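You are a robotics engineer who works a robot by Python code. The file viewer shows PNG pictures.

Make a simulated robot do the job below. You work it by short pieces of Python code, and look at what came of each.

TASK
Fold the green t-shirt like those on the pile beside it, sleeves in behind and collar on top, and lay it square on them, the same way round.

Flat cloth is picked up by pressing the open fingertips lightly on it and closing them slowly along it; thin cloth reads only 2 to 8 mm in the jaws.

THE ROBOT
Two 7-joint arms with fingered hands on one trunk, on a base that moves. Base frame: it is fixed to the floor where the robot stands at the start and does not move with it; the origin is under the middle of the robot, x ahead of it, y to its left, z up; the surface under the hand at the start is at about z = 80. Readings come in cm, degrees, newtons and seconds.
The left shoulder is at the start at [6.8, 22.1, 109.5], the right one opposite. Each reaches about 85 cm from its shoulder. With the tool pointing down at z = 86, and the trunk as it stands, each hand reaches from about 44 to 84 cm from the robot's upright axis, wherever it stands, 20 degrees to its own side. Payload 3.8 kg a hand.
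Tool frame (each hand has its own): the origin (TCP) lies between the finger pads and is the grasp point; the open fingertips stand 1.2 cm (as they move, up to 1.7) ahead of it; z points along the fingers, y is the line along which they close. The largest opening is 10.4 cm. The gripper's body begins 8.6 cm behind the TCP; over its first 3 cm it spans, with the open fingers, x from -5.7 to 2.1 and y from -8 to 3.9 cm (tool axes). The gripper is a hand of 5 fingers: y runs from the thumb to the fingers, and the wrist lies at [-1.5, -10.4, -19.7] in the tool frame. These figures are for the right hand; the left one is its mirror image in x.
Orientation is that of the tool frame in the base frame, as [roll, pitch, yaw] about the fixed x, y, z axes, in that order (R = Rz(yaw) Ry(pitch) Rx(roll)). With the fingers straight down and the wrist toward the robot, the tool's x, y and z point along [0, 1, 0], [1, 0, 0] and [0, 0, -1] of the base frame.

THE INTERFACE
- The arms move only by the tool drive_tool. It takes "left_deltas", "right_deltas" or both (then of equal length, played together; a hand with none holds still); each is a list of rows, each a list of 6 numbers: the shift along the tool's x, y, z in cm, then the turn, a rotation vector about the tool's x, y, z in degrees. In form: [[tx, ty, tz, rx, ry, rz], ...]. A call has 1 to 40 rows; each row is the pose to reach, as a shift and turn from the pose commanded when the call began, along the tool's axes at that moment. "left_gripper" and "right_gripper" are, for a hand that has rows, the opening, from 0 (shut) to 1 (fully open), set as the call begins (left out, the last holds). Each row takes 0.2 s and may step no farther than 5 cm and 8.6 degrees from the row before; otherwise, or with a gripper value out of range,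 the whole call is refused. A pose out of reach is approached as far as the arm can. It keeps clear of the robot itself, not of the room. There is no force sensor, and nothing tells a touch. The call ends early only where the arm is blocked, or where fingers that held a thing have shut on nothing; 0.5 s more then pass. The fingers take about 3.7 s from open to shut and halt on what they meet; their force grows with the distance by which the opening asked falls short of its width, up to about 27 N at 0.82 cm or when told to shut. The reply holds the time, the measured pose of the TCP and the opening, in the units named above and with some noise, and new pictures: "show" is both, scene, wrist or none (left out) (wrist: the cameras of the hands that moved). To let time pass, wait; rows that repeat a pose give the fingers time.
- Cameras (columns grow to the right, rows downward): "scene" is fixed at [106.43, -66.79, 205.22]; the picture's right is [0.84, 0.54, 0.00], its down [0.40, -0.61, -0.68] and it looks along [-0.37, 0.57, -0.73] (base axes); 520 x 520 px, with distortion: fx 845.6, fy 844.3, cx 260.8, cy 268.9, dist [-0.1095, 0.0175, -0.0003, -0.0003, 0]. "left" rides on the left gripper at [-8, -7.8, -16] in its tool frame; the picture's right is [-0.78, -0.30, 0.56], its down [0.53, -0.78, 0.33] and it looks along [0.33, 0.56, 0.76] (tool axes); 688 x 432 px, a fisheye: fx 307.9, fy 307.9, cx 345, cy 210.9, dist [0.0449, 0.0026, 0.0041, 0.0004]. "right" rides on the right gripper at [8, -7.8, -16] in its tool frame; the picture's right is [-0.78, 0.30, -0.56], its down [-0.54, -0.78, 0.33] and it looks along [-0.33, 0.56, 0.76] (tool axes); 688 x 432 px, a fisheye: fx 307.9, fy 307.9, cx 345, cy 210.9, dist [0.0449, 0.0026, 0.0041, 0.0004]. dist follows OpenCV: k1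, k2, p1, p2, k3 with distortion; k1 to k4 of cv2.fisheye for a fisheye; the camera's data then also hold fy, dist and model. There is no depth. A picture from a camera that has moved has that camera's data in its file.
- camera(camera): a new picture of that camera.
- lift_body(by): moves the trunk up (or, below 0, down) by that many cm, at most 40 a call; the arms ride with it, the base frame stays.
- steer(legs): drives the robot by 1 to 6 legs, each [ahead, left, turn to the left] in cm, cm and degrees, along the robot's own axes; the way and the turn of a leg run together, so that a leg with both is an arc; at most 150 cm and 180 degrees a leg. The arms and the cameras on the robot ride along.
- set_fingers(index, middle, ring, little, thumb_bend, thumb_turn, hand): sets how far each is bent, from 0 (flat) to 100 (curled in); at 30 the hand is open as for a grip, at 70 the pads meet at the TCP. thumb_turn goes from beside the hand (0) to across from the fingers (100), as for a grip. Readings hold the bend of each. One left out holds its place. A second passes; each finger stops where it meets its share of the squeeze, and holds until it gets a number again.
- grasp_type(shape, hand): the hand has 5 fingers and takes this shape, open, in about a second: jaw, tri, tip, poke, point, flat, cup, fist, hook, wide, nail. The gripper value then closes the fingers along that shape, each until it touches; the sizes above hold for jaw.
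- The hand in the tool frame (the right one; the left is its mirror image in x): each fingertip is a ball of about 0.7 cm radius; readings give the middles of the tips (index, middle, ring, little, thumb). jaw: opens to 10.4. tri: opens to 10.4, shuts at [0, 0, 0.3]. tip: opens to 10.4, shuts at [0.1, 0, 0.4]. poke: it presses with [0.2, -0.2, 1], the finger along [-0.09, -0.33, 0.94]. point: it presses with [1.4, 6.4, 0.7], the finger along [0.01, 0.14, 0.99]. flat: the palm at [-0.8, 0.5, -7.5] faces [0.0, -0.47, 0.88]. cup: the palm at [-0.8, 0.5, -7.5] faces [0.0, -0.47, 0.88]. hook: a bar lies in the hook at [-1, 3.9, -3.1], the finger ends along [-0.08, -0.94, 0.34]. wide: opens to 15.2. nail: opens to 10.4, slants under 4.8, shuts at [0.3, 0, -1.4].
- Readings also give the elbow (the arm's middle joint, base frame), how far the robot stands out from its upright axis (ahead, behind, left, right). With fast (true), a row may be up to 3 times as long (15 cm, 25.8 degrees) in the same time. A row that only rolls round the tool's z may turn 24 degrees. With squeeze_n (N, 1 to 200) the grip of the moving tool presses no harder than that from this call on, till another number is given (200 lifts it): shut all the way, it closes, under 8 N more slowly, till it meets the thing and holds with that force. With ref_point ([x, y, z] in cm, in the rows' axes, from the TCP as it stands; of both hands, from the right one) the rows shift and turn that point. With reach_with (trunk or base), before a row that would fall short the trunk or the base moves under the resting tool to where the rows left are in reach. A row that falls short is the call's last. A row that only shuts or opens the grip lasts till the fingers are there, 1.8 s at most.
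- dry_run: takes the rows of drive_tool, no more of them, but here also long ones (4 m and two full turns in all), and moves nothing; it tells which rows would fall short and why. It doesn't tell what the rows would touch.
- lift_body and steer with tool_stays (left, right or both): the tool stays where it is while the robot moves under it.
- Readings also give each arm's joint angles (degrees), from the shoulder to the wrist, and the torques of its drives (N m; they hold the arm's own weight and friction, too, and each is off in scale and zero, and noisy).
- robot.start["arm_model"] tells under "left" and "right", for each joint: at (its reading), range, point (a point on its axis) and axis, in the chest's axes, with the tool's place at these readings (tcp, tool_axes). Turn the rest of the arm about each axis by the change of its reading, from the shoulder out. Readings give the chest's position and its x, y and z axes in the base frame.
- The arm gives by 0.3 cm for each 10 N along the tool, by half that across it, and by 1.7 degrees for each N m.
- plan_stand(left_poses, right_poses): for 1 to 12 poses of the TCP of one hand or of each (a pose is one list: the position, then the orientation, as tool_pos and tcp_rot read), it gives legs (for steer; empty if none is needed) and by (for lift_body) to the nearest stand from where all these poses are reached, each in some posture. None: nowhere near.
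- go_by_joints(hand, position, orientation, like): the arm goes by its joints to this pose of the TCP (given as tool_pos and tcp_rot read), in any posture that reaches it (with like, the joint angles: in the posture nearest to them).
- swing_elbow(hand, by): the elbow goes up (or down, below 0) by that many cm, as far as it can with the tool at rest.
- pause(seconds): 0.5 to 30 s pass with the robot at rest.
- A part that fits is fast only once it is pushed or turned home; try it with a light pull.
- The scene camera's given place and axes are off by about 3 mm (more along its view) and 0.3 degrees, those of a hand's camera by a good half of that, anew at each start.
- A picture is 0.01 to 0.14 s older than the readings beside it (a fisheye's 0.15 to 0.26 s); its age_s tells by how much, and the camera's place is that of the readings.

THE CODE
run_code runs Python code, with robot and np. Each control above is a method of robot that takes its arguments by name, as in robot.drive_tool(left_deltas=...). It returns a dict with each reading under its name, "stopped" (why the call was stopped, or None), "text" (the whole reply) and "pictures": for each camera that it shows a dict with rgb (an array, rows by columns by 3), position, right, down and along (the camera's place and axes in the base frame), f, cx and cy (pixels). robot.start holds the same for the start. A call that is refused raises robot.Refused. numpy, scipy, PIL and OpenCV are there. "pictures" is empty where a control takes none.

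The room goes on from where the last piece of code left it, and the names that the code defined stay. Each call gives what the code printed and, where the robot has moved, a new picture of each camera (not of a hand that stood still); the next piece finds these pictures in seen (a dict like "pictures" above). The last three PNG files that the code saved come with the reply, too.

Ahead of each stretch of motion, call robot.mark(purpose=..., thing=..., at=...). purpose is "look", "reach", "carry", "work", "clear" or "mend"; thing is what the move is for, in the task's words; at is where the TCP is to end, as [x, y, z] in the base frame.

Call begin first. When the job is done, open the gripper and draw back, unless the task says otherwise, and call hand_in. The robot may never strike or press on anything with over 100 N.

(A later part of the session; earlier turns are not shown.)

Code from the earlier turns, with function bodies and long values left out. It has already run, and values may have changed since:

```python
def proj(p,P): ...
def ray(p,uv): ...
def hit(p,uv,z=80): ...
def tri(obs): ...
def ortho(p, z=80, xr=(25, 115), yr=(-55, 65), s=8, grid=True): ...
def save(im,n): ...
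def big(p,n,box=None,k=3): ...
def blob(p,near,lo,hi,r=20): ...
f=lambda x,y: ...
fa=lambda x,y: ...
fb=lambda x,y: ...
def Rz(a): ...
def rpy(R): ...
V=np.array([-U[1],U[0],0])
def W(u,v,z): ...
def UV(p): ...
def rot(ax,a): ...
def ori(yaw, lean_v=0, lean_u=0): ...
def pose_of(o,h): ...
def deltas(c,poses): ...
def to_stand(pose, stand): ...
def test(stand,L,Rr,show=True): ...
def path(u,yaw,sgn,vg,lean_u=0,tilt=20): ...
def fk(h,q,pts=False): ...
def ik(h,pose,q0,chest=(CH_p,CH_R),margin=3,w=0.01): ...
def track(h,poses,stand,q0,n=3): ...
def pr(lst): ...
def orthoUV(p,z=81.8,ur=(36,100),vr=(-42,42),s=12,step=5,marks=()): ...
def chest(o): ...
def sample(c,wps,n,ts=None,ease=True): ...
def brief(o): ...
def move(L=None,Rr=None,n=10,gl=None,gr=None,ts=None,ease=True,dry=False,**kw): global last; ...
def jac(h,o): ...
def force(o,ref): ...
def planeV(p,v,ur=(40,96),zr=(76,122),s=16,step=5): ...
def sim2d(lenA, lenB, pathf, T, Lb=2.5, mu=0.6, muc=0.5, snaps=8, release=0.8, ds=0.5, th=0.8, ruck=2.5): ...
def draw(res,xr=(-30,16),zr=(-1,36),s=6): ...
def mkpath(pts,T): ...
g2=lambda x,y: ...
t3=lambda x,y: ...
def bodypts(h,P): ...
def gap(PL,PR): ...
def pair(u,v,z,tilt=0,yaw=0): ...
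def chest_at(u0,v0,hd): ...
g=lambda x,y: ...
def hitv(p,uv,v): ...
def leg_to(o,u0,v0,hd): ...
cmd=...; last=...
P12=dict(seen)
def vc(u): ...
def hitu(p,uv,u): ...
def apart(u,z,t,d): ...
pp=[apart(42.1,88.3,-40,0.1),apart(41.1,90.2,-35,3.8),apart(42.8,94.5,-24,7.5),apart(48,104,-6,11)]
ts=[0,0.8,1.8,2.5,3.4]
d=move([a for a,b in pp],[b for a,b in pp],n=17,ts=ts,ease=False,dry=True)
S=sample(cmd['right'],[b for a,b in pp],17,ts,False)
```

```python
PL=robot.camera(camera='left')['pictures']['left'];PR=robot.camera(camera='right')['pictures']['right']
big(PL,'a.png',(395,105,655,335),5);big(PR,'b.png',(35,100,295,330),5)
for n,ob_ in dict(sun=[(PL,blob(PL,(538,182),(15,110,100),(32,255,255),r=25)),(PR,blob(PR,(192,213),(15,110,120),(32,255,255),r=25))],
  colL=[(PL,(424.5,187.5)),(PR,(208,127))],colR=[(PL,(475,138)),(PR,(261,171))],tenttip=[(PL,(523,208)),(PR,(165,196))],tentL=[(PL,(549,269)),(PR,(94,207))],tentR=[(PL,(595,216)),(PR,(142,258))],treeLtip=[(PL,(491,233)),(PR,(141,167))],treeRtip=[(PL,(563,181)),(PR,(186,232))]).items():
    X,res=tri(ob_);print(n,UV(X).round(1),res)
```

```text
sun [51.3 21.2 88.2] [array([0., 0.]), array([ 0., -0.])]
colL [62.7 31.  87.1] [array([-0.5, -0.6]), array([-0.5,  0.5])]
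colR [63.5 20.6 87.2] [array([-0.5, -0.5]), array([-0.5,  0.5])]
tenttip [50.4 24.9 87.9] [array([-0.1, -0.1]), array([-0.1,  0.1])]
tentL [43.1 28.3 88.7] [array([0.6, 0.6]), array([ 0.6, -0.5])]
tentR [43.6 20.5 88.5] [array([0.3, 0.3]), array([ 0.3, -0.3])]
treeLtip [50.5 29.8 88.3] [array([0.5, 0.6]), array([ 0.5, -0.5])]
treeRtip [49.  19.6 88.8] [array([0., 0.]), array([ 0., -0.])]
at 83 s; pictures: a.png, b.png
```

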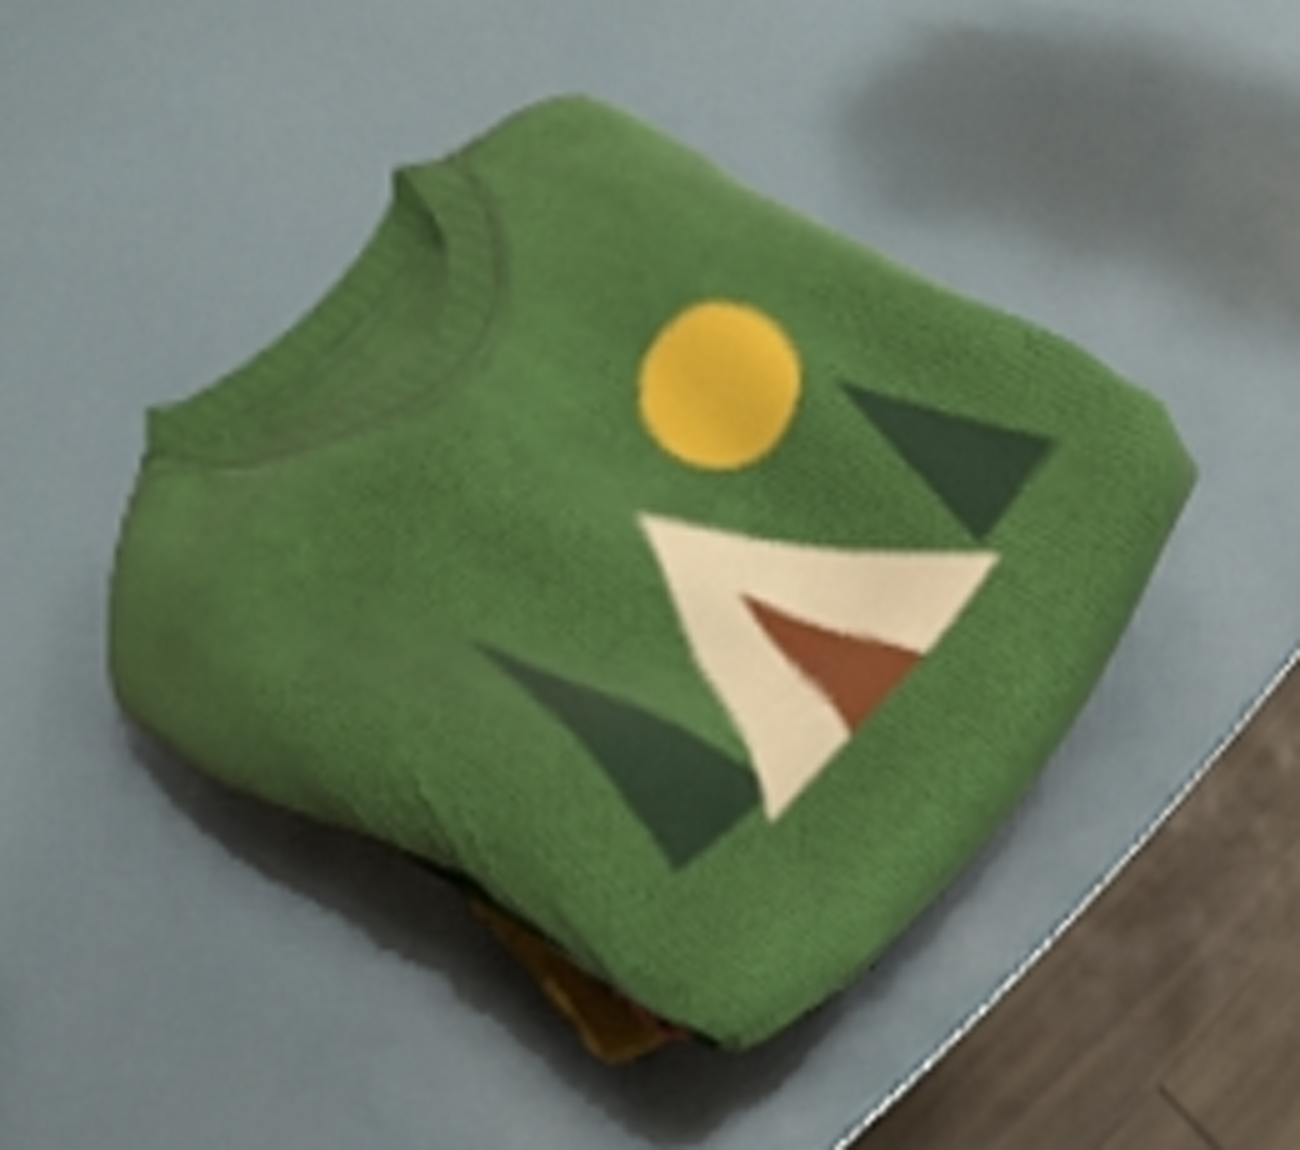

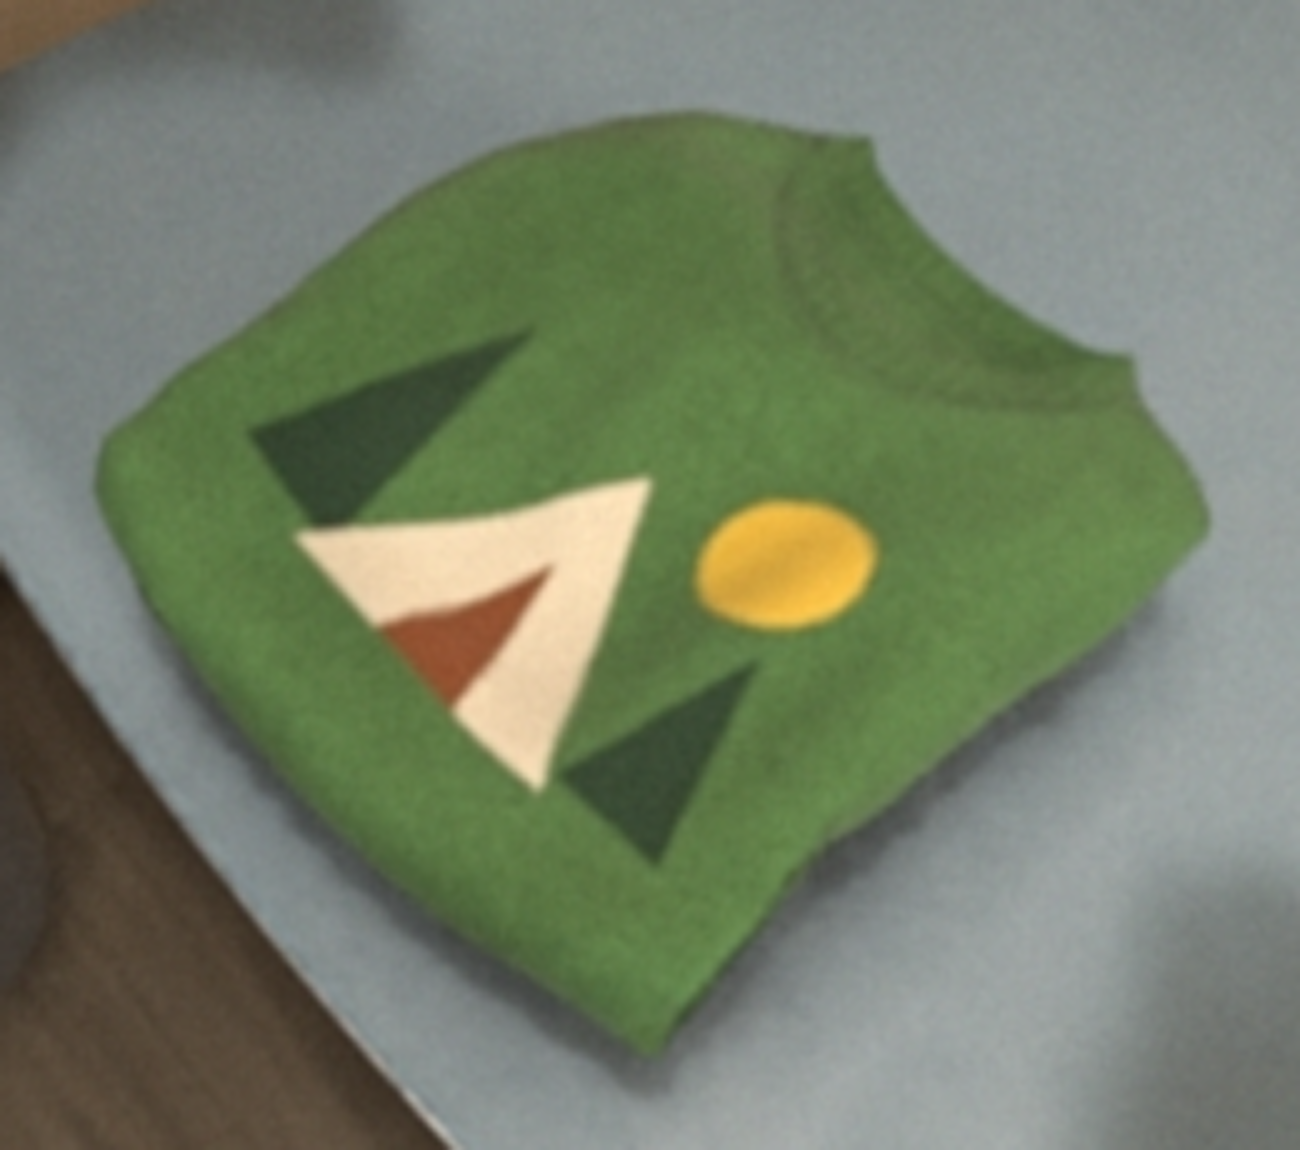

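```python
OLp=ori(-86,45);ORp=ori(90,-45)
Lw=[(W(51,43.5,94),ori(-55,29)),(W(53.3,43,86.8),ori(-83,43)),(W(53.5,41,84.5),OLp)]
Rw=[(W(51.5,6,94.5),ori(58,-29)),(W(53.8,7.5,87.8),ori(87,-43)),(W(54,10.5,85.8),ORp)]
ts=[0,0.45,0.82,1]
d=move(Lw,Rw,n=18,ts=ts,dry=True)
ch=chest(last)
for h,w in (('left',Lw+[(W(53.5,35.3,85.8),OLp)]),('right',Rw+[(W(54,14.6,85.9),ORp)])):
    q=np.array(last[h+'_joint angles'])
    for P in sample(cmd[h],w,8):
        q,e=ik(h,P,q,ch,w=0.003);p,R,Pj=fk(h,q,True);print(h,q.round().astype(int).tolist(),round(e,1),'elbow',UV(ch[1]@Pj[3]+ch[0]).round(0),'wrist',UV(ch[1]@Pj[5]+ch[0]).round(0))
```

```text
every row is in reach
left fingertips at the last pose, as now bent (base frame): [[38.9, 51.8, 88.4], [40.5, 52.3, 88.4], [41.9, 53.1, 88.6], [42.9, 55.1, 89.6], [36.1, 59.6, 80.3]]
right fingertips at the last pose, as now bent (base frame): [[45.9, 30.9, 89.7], [47.5, 31.7, 89.8], [49.0, 32.0, 90.1], [51.1, 31.0, 91.3], [49.2, 23.1, 81.6]]
left [73, 56, -39, 111, 72, -73, 27] 0.0 elbow [ 15.  69. 103.] wrist [ 37.  51. 119.]
left [65, 58, -35, 106, 83, -65, 9] 0.0 elbow [ 14.  70. 101.] wrist [ 39.  55. 116.]
left [59, 54, -30, 96, 96, -64, -14] 0.0 elbow [14. 69. 99.] wrist [ 43.  59. 111.]
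left [57, 46, -27, 82, 107, -71, -38] 0.0 elbow [15. 66. 96.] wrist [ 47.  62. 106.]
left [57, 38, -24, 68, 113, -79, -60] 0.0 elbow [17. 63. 95.] wrist [ 50.  63. 100.]
left [63, 29, -24, 46, 116, -91, -82] 0.0 elbow [21. 59. 96.] wrist [53. 64. 95.]
left [65, 23, -25, 37, 115, -92, -91] 0.0 elbow [22. 56. 95.] wrist [54. 61. 91.]
left [62, 22, -25, 46, 115, -86, -85] 0.0 elbow [21. 56. 94.] wrist [54. 57. 92.]
right [114, 66, -88, 110, 89, -53, 26] 0.0 elbow [ 13. -24. 113.] wrist [ 38.  -3. 119.]
right [107, 68, -86, 105, 102, -46, 5] 0.0 elbow [ 13. -24. 111.] wrist [ 40.  -6. 116.]
right [95, 65, -79, 95, 121, -46, -24] 0.0 elbow [ 14. -24. 109.] wrist [ 44. -10. 111.]
right [85, 59, -72, 82, 137, -54, -50] 0.0 elbow [ 16. -22. 106.] wrist [ 48. -12. 106.]
right [78, 51, -66, 68, 145, -65, -72] 0.0 elbow [ 18. -19. 103.] wrist [ 51. -14. 101.]
right [76, 40, -64, 50, 149, -79, -90] 0.0 elbow [ 21. -15. 100.] wrist [ 54. -14.  96.]
right [75, 31, -63, 39, 149, -84, -99] 0.0 elbow [ 23. -11.  99.] wrist [ 56. -11.  92.]
right [74, 30, -64, 44, 149, -78, -97] 0.0 elbow [ 23. -10.  99.] wrist [56. -7. 92.]
at 85 s; pictures: scene
```

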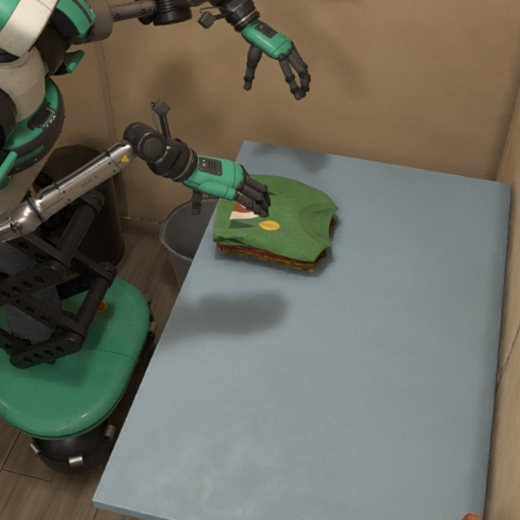

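```python
robot.mark(purpose='reach',thing='green t-shirt (side folds, to square it on the pile)',at=list(map(float,Lw[-1][0])))
o=move(Lw,Rw,n=18,ts=ts,gl=0.13,gr=0.13,show='both');ref3=o
P17=o['pictures']
big(P17['left'],'a.png',(290,130,590,400),4);big(P17['right'],'b.png',(120,100,420,370),4)
for h in ('left','right'):
    p,R=pose_of(o,h);print(h,[UV(p+R@np.array(t)).round(1).tolist() for t in o[h+'_fingertips']])
```

```text
t 89.6 stopped None
left uvz [53.46 41.29 84.55] err [-0.04  0.29  0.05] ang 0.1 w 1.33 bend [65.0, 65.0, 65.0, 65.0, 65.0, 100.0]
    tipz [85.23 85.19 85.43 86.38 83.27] q [66.7, 25.3, -29.1, 34.4, 119.5, -93.3, -92.7] tq [17.43, 3.03, 3.88, 5.09, 1.11, -0.1, 0.05]
right uvz [54.03 10.64 85.9 ] err [0.03 0.14 0.1 ] ang 0.2 w 1.3 bend [65.0, 65.0, 65.0, 65.0, 65.0, 100.0]
    tipz [86.49 86.59 87.   87.99 84.7 ] q [72.3, 29.3, -53.4, 38.9, 140.6, -85.4, -96.7] tq [22.01, 4.14, 2.58, 7.16, 1.24, -0.21, -0.03]
left [[53.0, 40.0, 85.2], [54.6, 40.1, 85.2], [56.2, 40.4, 85.4], [57.8, 41.0, 86.4], [53.4, 42.2, 83.3]]
right [[53.4, 11.8, 86.5], [55.2, 11.8, 86.6], [56.8, 11.7, 87.0], [58.3, 11.0, 88.0], [54.1, 9.8, 84.7]]
at 90 s; pictures: scene, right, left, a.png, b.png
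```

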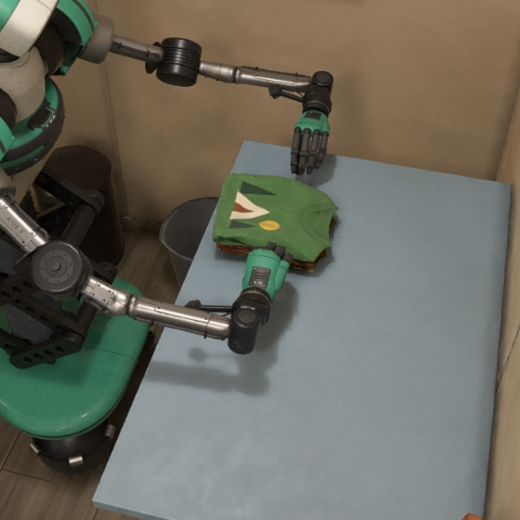

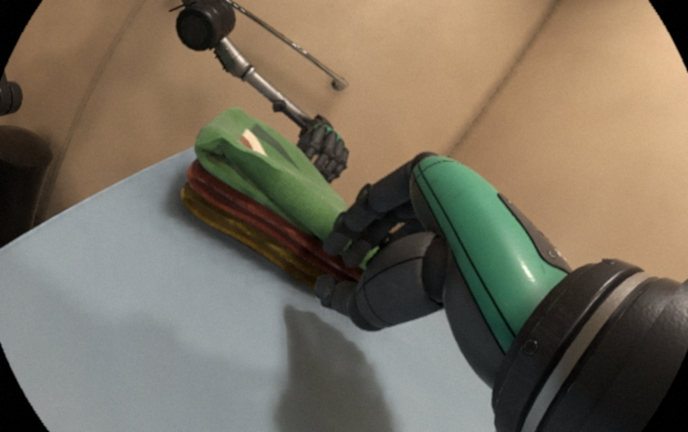

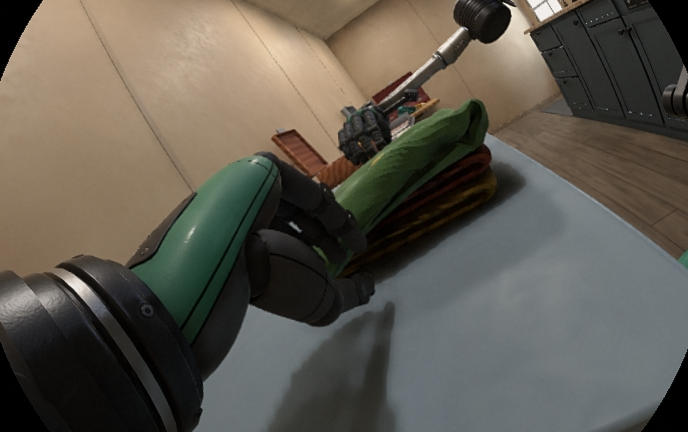

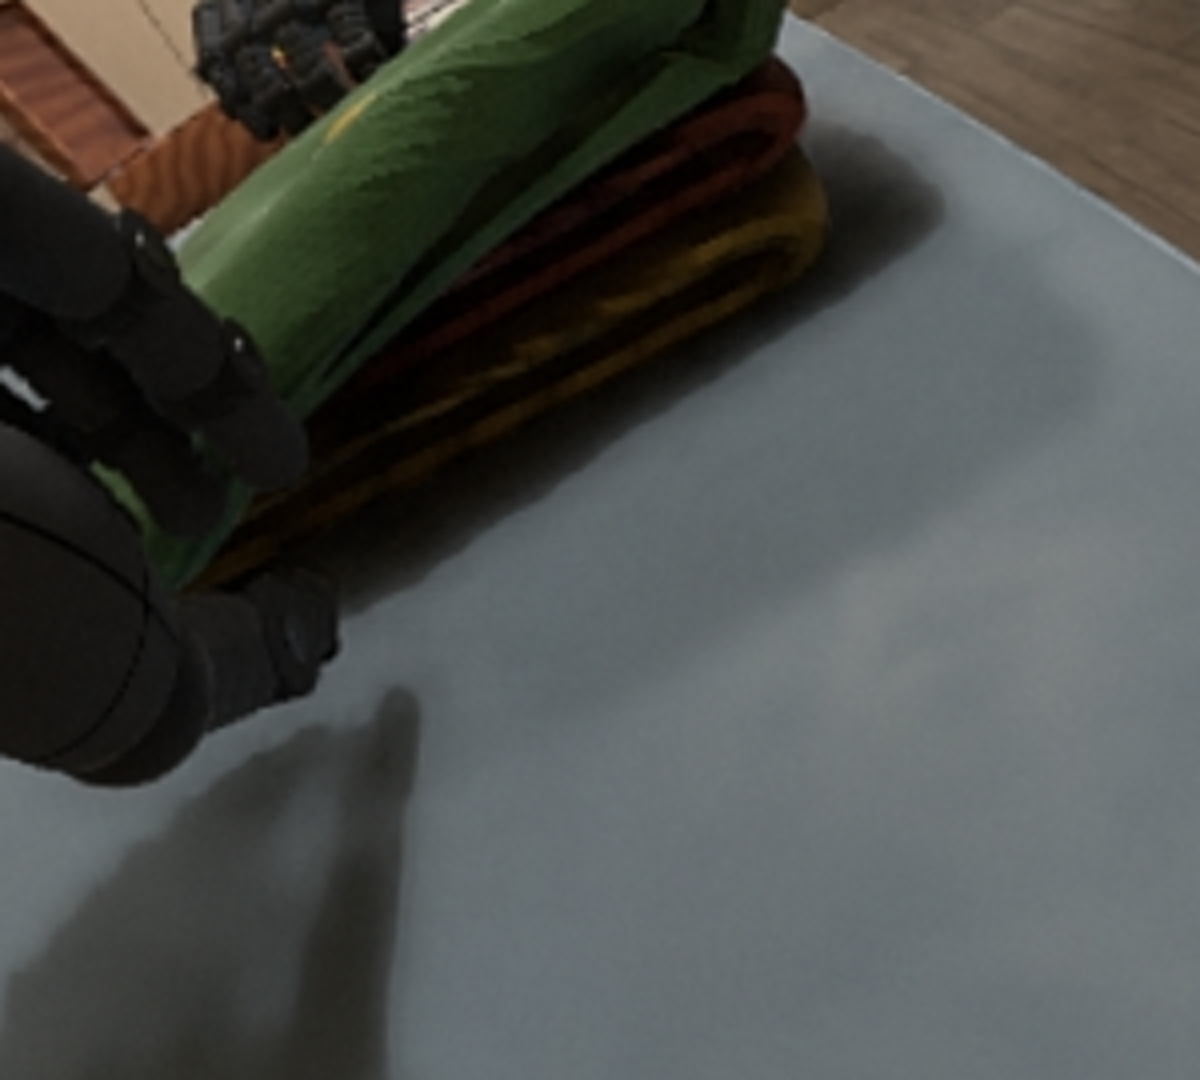

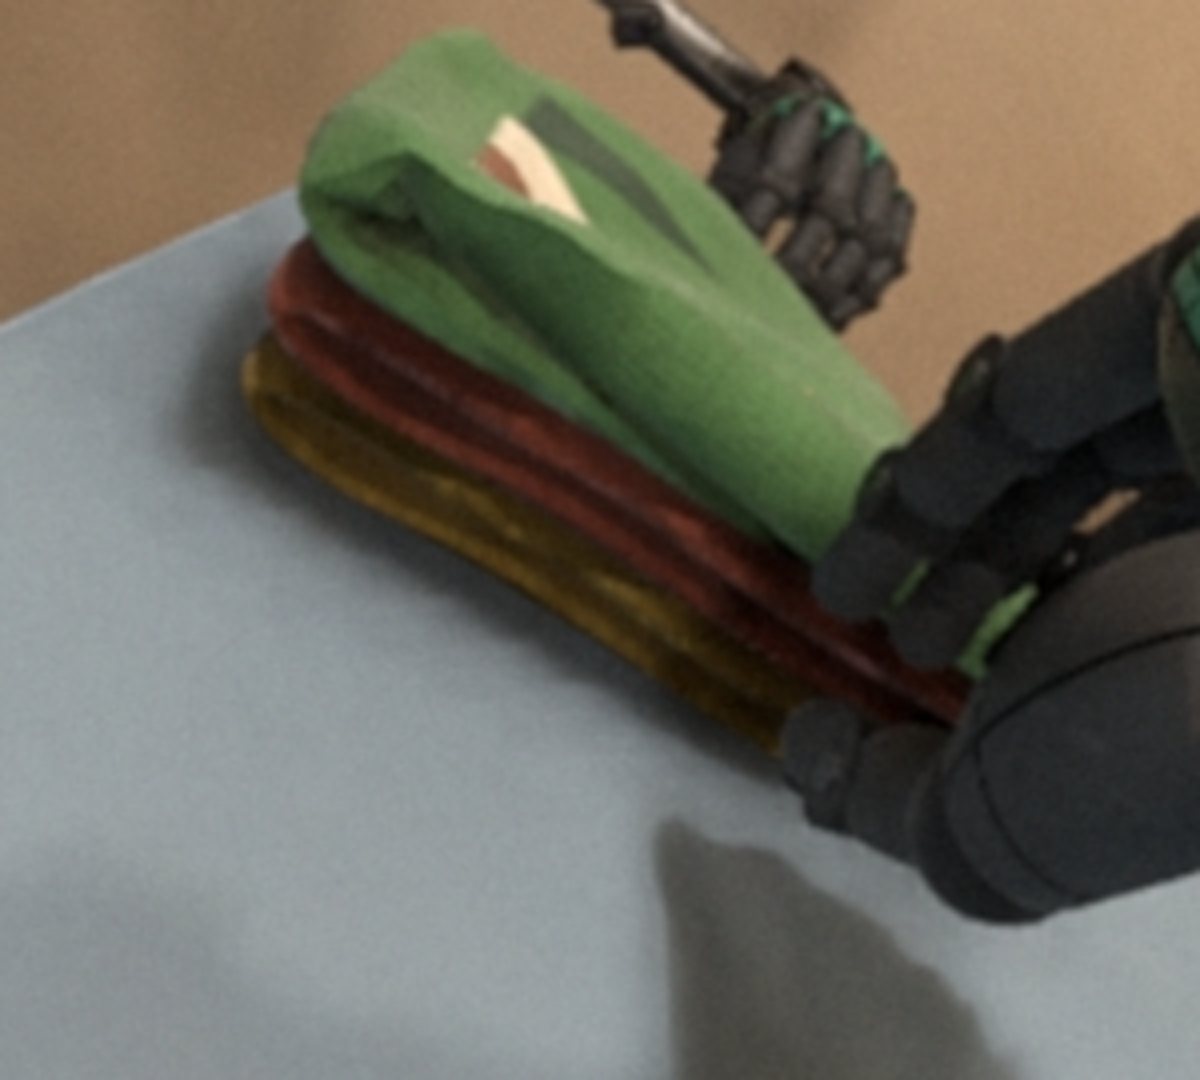

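```python
pl=P17['left']
for px in ((175,590),(250,490),(300,415),(400,320),(550,200),(735,80)):
    uv=(290+px[0]/4-.375,130+px[1]/4-.375)
    print(px,[UV(hitv(pl,uv,v)).round(1).tolist() for v in (33.5,35,36.5)])
print('yellow bottom',[UV(hitv(pl,(290+215/4,130+590/4),v)).round(1).tolist() for v in (33,34,35)],[UV(hitv(pl,(290+780/4,130+290/4),v)).round(1).tolist() for v in (32,33,34)])
for px in ((108,660),(130,720),(200,775),(300,820),(430,860)):
    uv=(395+px[0]/5-.4,105+px[1]/5-.4);print('top view',px,[UV(hit(PL,uv,z)).round(1).tolist() for z in (83,84.5,86)])
def planeV2(p,v): return planeV(p,v,ur=(38,68),zr=(79,93),s=36,step=2)
save(np.vstack([planeV2(pl,35),planeV2(P17['right'],16)]),'a.png')
```

```text
(175, 590) [[59.6, 33.5, 81.6], [58.7, 35.0, 82.1], [57.8, 36.5, 82.7]]
(250, 490) [[56.4, 33.5, 82.9], [55.7, 35.0, 83.4], [55.0, 36.5, 83.9]]
(300, 415) [[54.4, 33.5, 83.9], [53.8, 35.0, 84.3], [53.2, 36.5, 84.8]]
(400, 320) [[51.3, 33.5, 84.6], [50.9, 35.0, 85.0], [50.5, 36.5, 85.4]]
(550, 200) [[47.4, 33.5, 85.2], [47.2, 35.0, 85.6], [47.1, 36.5, 85.9]]
(735, 80) [[43.0, 33.5, 85.4], [43.1, 35.0, 85.7], [43.2, 36.5, 86.1]]
yellow bottom [[59.0, 33.0, 80.9], [58.4, 34.0, 81.3], [57.9, 35.0, 81.7]] [[44.2, 32.0, 80.5], [44.2, 33.0, 80.9], [44.2, 34.0, 81.3]]
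top view (108, 660) [[60.0, 36.0, 83.0], [59.0, 36.1, 84.5], [58.1, 36.2, 86.0]]
top view (130, 720) [[58.0, 36.7, 83.0], [57.2, 36.7, 84.5], [56.3, 36.7, 86.0]]
top view (200, 775) [[55.4, 36.2, 83.0], [54.6, 36.2, 84.5], [53.8, 36.3, 86.0]]
top view (300, 820) [[52.5, 35.0, 83.0], [51.9, 35.1, 84.5], [51.2, 35.2, 86.0]]
top view (430, 860) [[49.5, 33.2, 83.0], [48.9, 33.4, 84.5], [48.4, 33.6, 86.0]]
at 90 s; pictures: a.png
```

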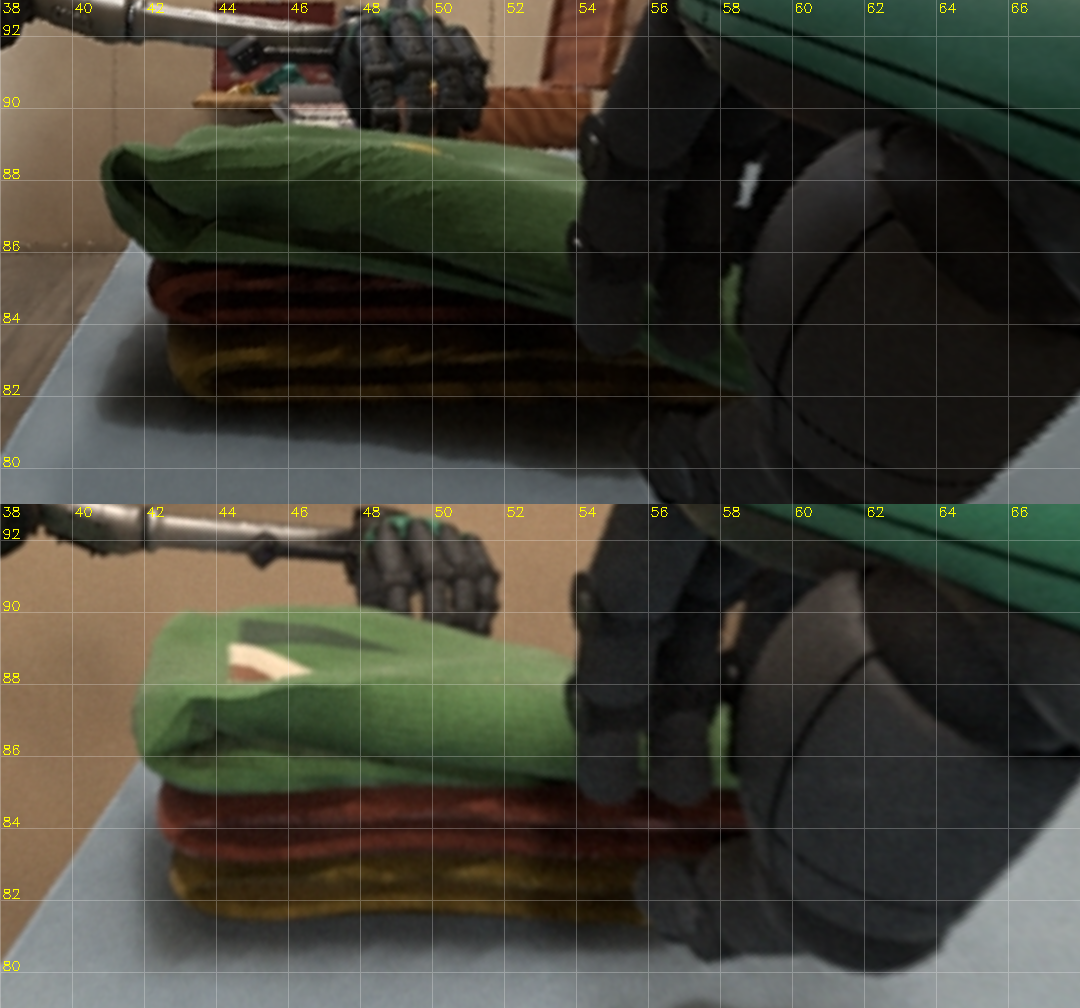

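```python
cmd={h:(pose_of(last,h)[0],cmd[h][1]) for h in cmd}
Lw=[(W(55.2,39.3,83.3),OLp),(W(55.3,37.3,83.4),OLp),(W(55.3,36.3,85.2),OLp),(W(55.3,35.1,86.5),OLp)]
Rw=[(W(54.6,12.6,86.4),ORp),(W(55,14.4,86.7),ORp),(W(55,14.8,86.7),ORp),(W(55,14.9,86.7),ORp)]
ts=[0,0.8,1.4,2.0,2.6]
d=move(Lw,Rw,n=13,ts=ts,ease=False,dry=True)
if 'short' not in d['text']:
    robot.mark(purpose='work',thing='green t-shirt (push the side folds square on the pile)',at=list(map(float,Lw[-1][0])))
    o=move(Lw,Rw,n=13,ts=ts,ease=False,gl=0.0,gr=0.0,show='both');print(force(o,ref3))
    P18=o['pictures'];big(P18['scene'],'b.png',(190,130,380,300),6)
    save(np.vstack([planeV2(P18['left'],34),planeV2(P18['right'],16.5)]),'a.png')
```

```text
every row is in reach
left fingertips at the last pose, as now bent (base frame): [[41.3, 49.3, 87.3], [42.9, 49.9, 87.2], [44.3, 50.7, 87.4], [45.6, 51.9, 88.4], [41.0, 51.4, 85.2]]
right fingertips at the last pose, as now bent (base frame): [[46.5, 32.4, 87.3], [48.1, 33.0, 87.3], [49.6, 33.3, 87.7], [51.4, 33.2, 88.7], [47.7, 30.7, 85.4]]
t 92.6 stopped None
left uvz [55.32 35.07 86.45] err [ 0.02 -0.03 -0.05] ang 0.2 w 0.0 bend [71.0, 71.0, 72.0, 72.0, 72.0, 100.0]
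    tipz [86.32 86.41 86.27 87.23 87.05] q [69.3, 20.6, -32.8, 36.2, 120.1, -86.9, -89.1] tq [18.33, 1.32, 4.1, 4.91, 1.13, -0.02, 0.04]
right uvz [54.97 14.86 86.69] err [-0.03 -0.04 -0.01] ang 0.3 w 0.0 bend [69.0, 71.0, 72.0, 72.0, 73.0, 100.0]
    tipz [86.79 86.65 86.69 87.66 86.77] q [73.4, 25.4, -53.4, 39.4, 139.0, -81.6, -94.6] tq [22.35, 3.79, 2.79, 7.83, 1.25, -0.08, -0.01]
{'left': [-0.5, 2.2, 0.3], 'right': [-0.5, -1.0, -0.1]}
at 93 s; pictures: scene, right, left, b.png, a.png
```

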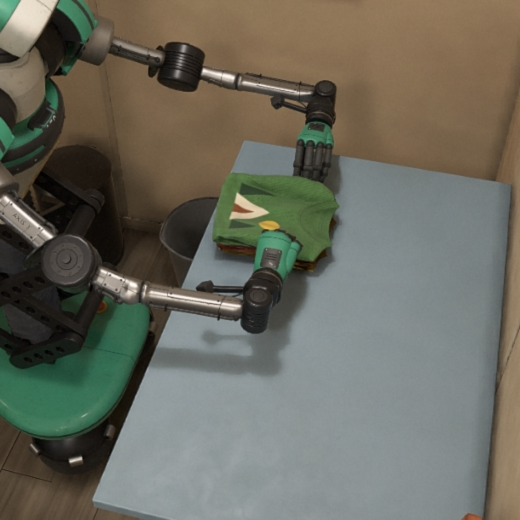

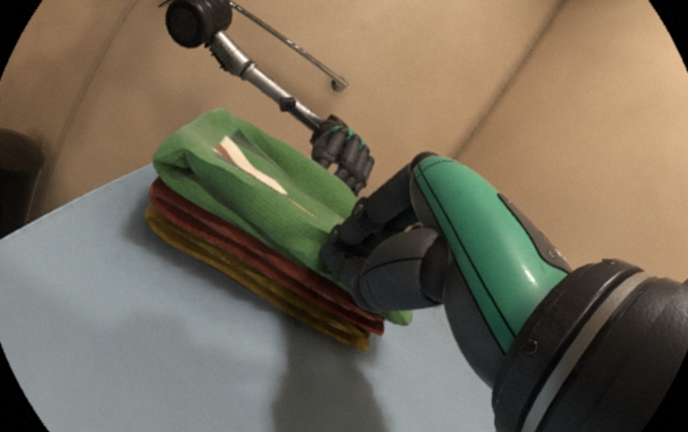

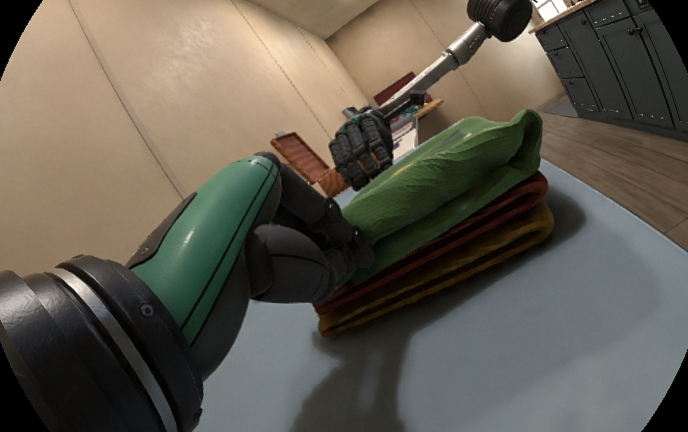

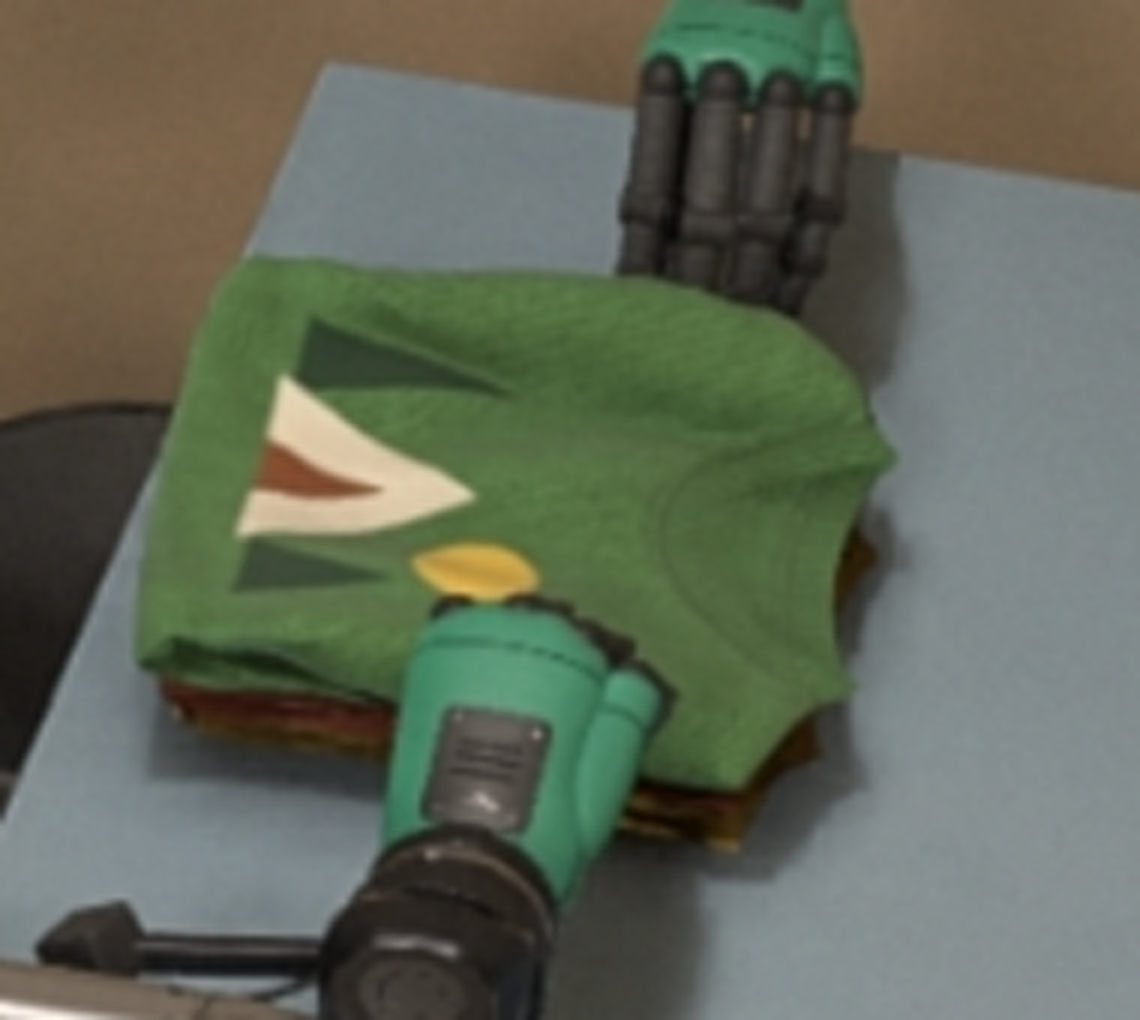

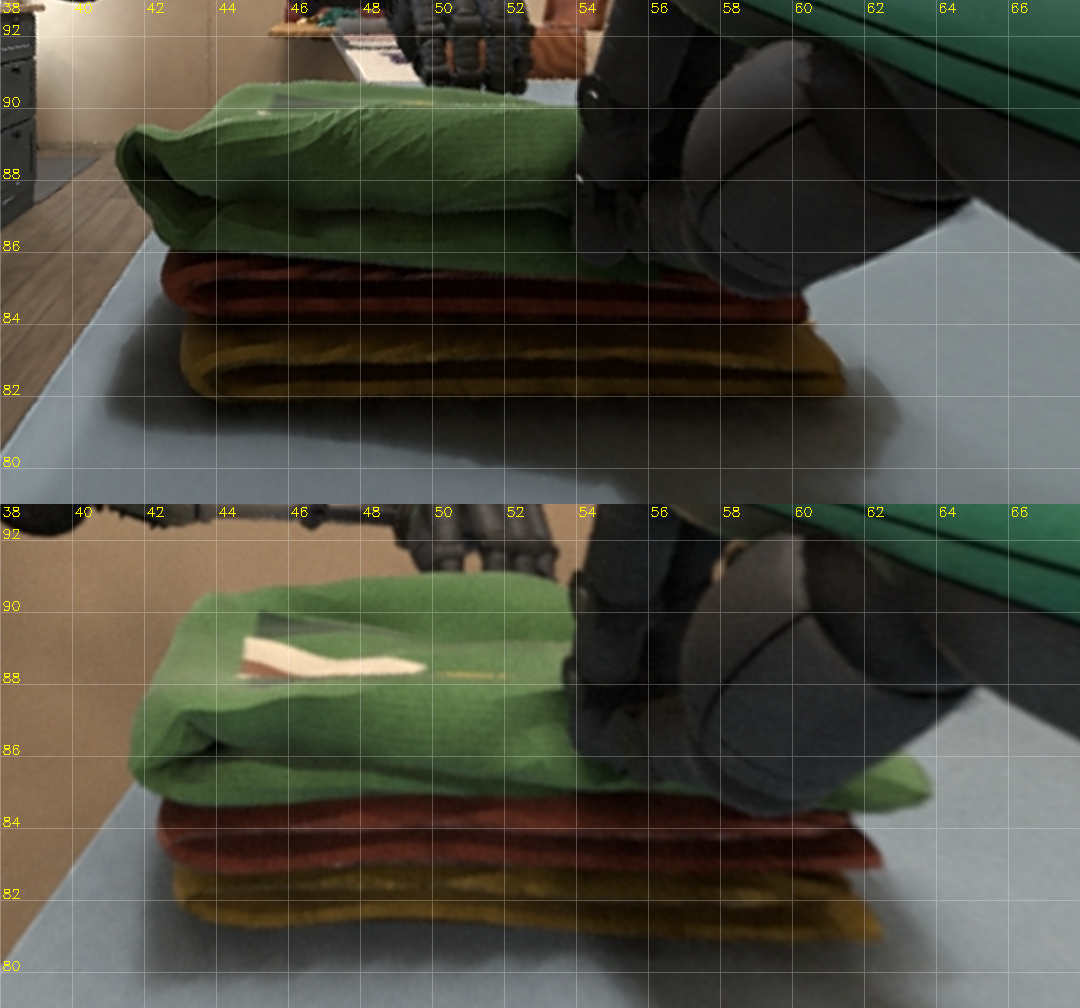

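```python
o=move([(W(55.3,33.5,86.7),OLp)],[(W(55,15.1,86.7),ORp)],n=4,show='both');print(force(o,ref3))
P19=o['pictures']
robot.mark(purpose='clear',thing='green t-shirt',at=list(map(float,W(55,41,87.5))))
o=move([(W(55.3,37,86.8),OLp),(W(54.5,41,88.5),ori(-84,42))],[(W(55,12.5,86.8),ORp),(W(54.5,8.5,88.5),ori(88,-42))],n=8,show='both')
P20=o['pictures']
big(P20['scene'],'b.png',(190,130,380,300),6)
save(np.vstack([planeV2(P19['left'],33),planeV2(P20['left'],33),planeV2(P20['right'],16.5)]),'a.png')
```

```text
t 96.4 stopped None
left uvz [55.3  33.47 86.66] err [ 0.   -0.03 -0.04] ang 0.1 w 0.0 bend [71.0, 71.0, 72.0, 72.0, 72.0, 100.0]
    tipz [86.53 86.62 86.48 87.44 87.26] q [68.3, 19.9, -32.8, 38.9, 119.6, -84.9, -87.6] tq [18.67, 0.75, 4.24, 4.96, 1.1, -0.08, 0.08]
right uvz [54.96 15.08 86.68] err [-0.04 -0.02 -0.02] ang 0.3 w 0.0 bend [69.0, 71.0, 72.0, 72.0, 73.0, 100.0]
    tipz [86.78 86.64 86.68 87.65 86.76] q [73.4, 25.3, -53.4, 39.5, 139.0, -81.4, -94.5] tq [22.41, 4.04, 2.75, 7.87, 1.35, -0.06, 0.02]
{'left': [-0.2, 2.8, 0.3], 'right': [-0.5, -0.7, -0.5]}
t 98.8 stopped None
left uvz [54.45 40.92 88.59] err [-0.05 -0.08  0.09] ang 0.3 w 0.0 bend [71.0, 71.0, 71.0, 71.0, 77.0, 100.0]
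    tipz [88.45 88.35 88.68 89.6  89.19] q [68.7, 27.4, -30.5, 41.4, 119.0, -90.1, -84.1] tq [17.52, 2.11, 4.37, 4.69, 1.14, 0.03, 0.01]
right uvz [54.43  8.45 88.47] err [-0.07 -0.05 -0.03] ang 0.3 w 0.0 bend [68.0, 71.0, 71.0, 71.0, 68.0, 100.0]
    tipz [88.47 88.24 88.63 89.67 88.32] q [75.3, 33.3, -55.4, 42.3, 140.6, -84.6, -91.5] tq [22.58, 4.44, 3.02, 6.57, 1.34, -0.16, 0.06]
at 99 s; pictures: scene, right, left, b.png, a.png
```

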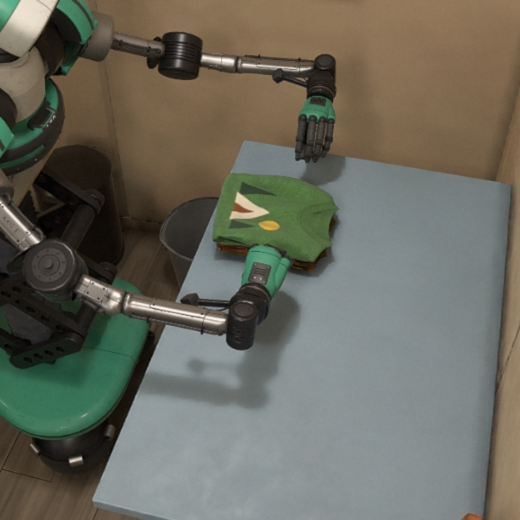

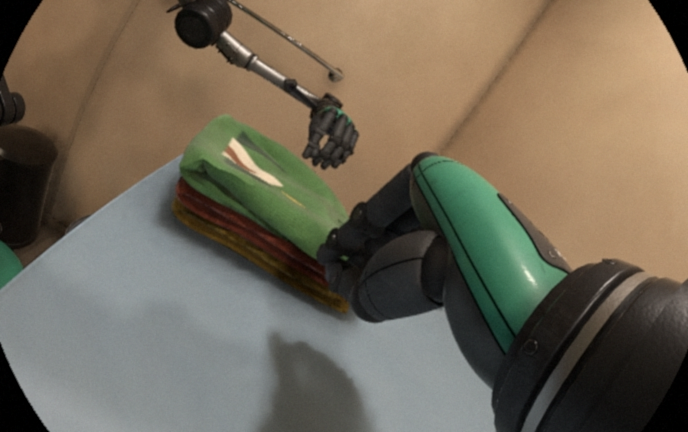

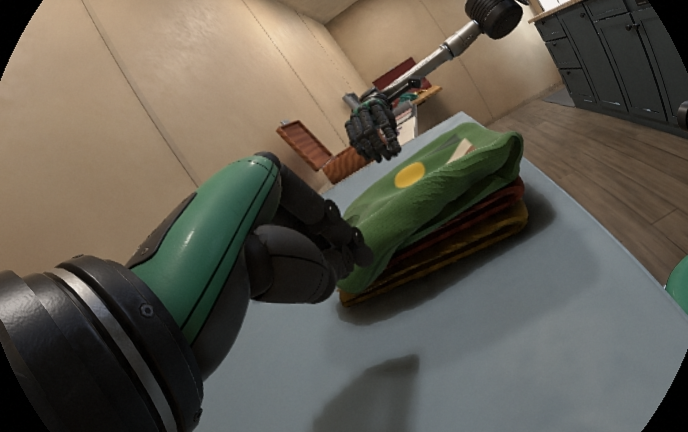

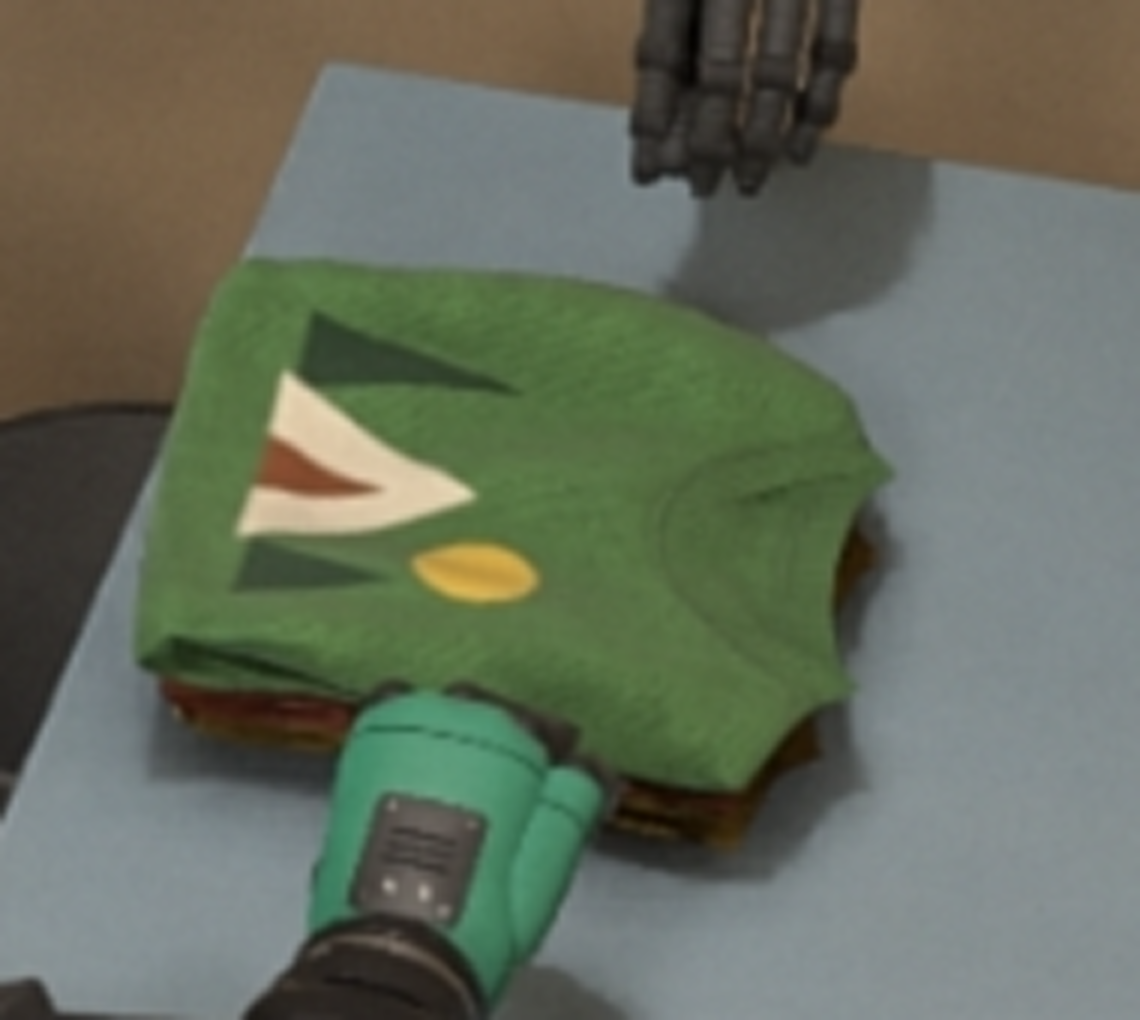

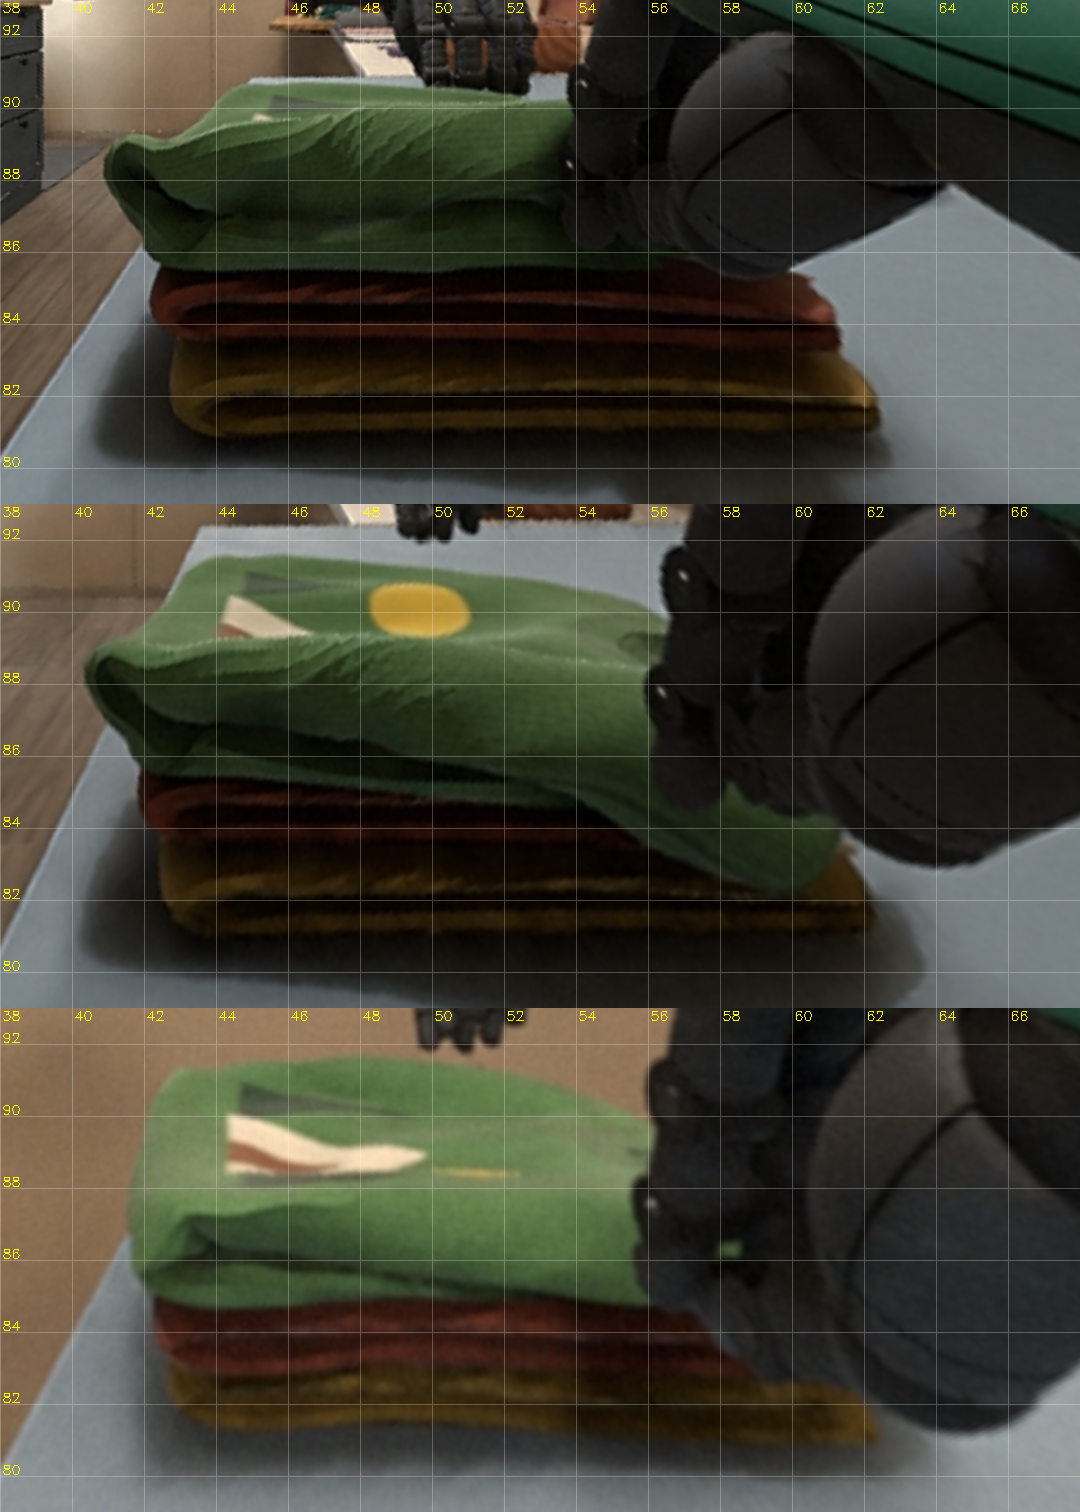

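```python
a,b=apart(48,106,-6,12)
Lw=[(W(52.5,43,96),ori(-58,29)),a];Rw=[(W(52.5,6,96),ori(60,-29)),b]
d=move(Lw,Rw,n=17,dry=True)
if 'short' not in d['text']:
    robot.mark(purpose='clear',thing='green t-shirt',at=list(map(float,b[0])))
    o=move(Lw,Rw,n=17,gl=1.0,gr=1.0,show='both')
    P21=o['pictures']
    save(np.hstack([orthoUV(P21[k],87.0,(36,70),(8,40),14) for k in ('left','right','scene')]),'a.png')
    big(P21['scene'],'b.png',(190,130,380,300),6)
    big(P21['left'],'c.png',(395,105,655,335),4)
```

```text
every row is in reach
left fingertips at the last pose, as now bent (base frame): [[32.2, 54.1, 105.8], [32.1, 56.1, 105.5], [32.2, 57.6, 105.6], [32.1, 59.4, 106.7], [32.6, 55.1, 106.4]]
right fingertips at the last pose, as now bent (base frame): [[43.8, 21.6, 105.7], [44.7, 19.8, 105.5], [45.7, 18.6, 105.7], [46.7, 17.4, 106.7], [43.6, 20.4, 105.9]]
t 102.8 stopped None
left uvz [ 47.77  42.06 106.01] err [-0.01 -0.03  0.01] ang 0.3 w 9.73 bend [31.0, 30.0, 30.0, 31.0, 33.0, 97.0]
    tipz [106.67 106.34 106.51 108.2  104.96] q [84.5, 55.6, -45.2, 111.4, 69.8, -81.2, 36.4] tq [13.16, 1.21, 7.95, 0.39, -0.34, 0.9, 0.0]
right uvz [ 48.17   5.7  105.99] err [-0.05 -0.01 -0.01] ang 0.3 w 9.9 bend [30.0, 30.0, 30.0, 31.0, 30.0, 97.0]
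    tipz [106.62 106.34 106.48 108.14 104.93] q [105.6, 63.3, -70.9, 109.9, 81.4, -68.9, 34.2] tq [15.64, 0.82, 5.24, 0.64, -0.13, 0.79, -0.07]
at 103 s; pictures: scene, right, left, a.png, b.png, c.png
```

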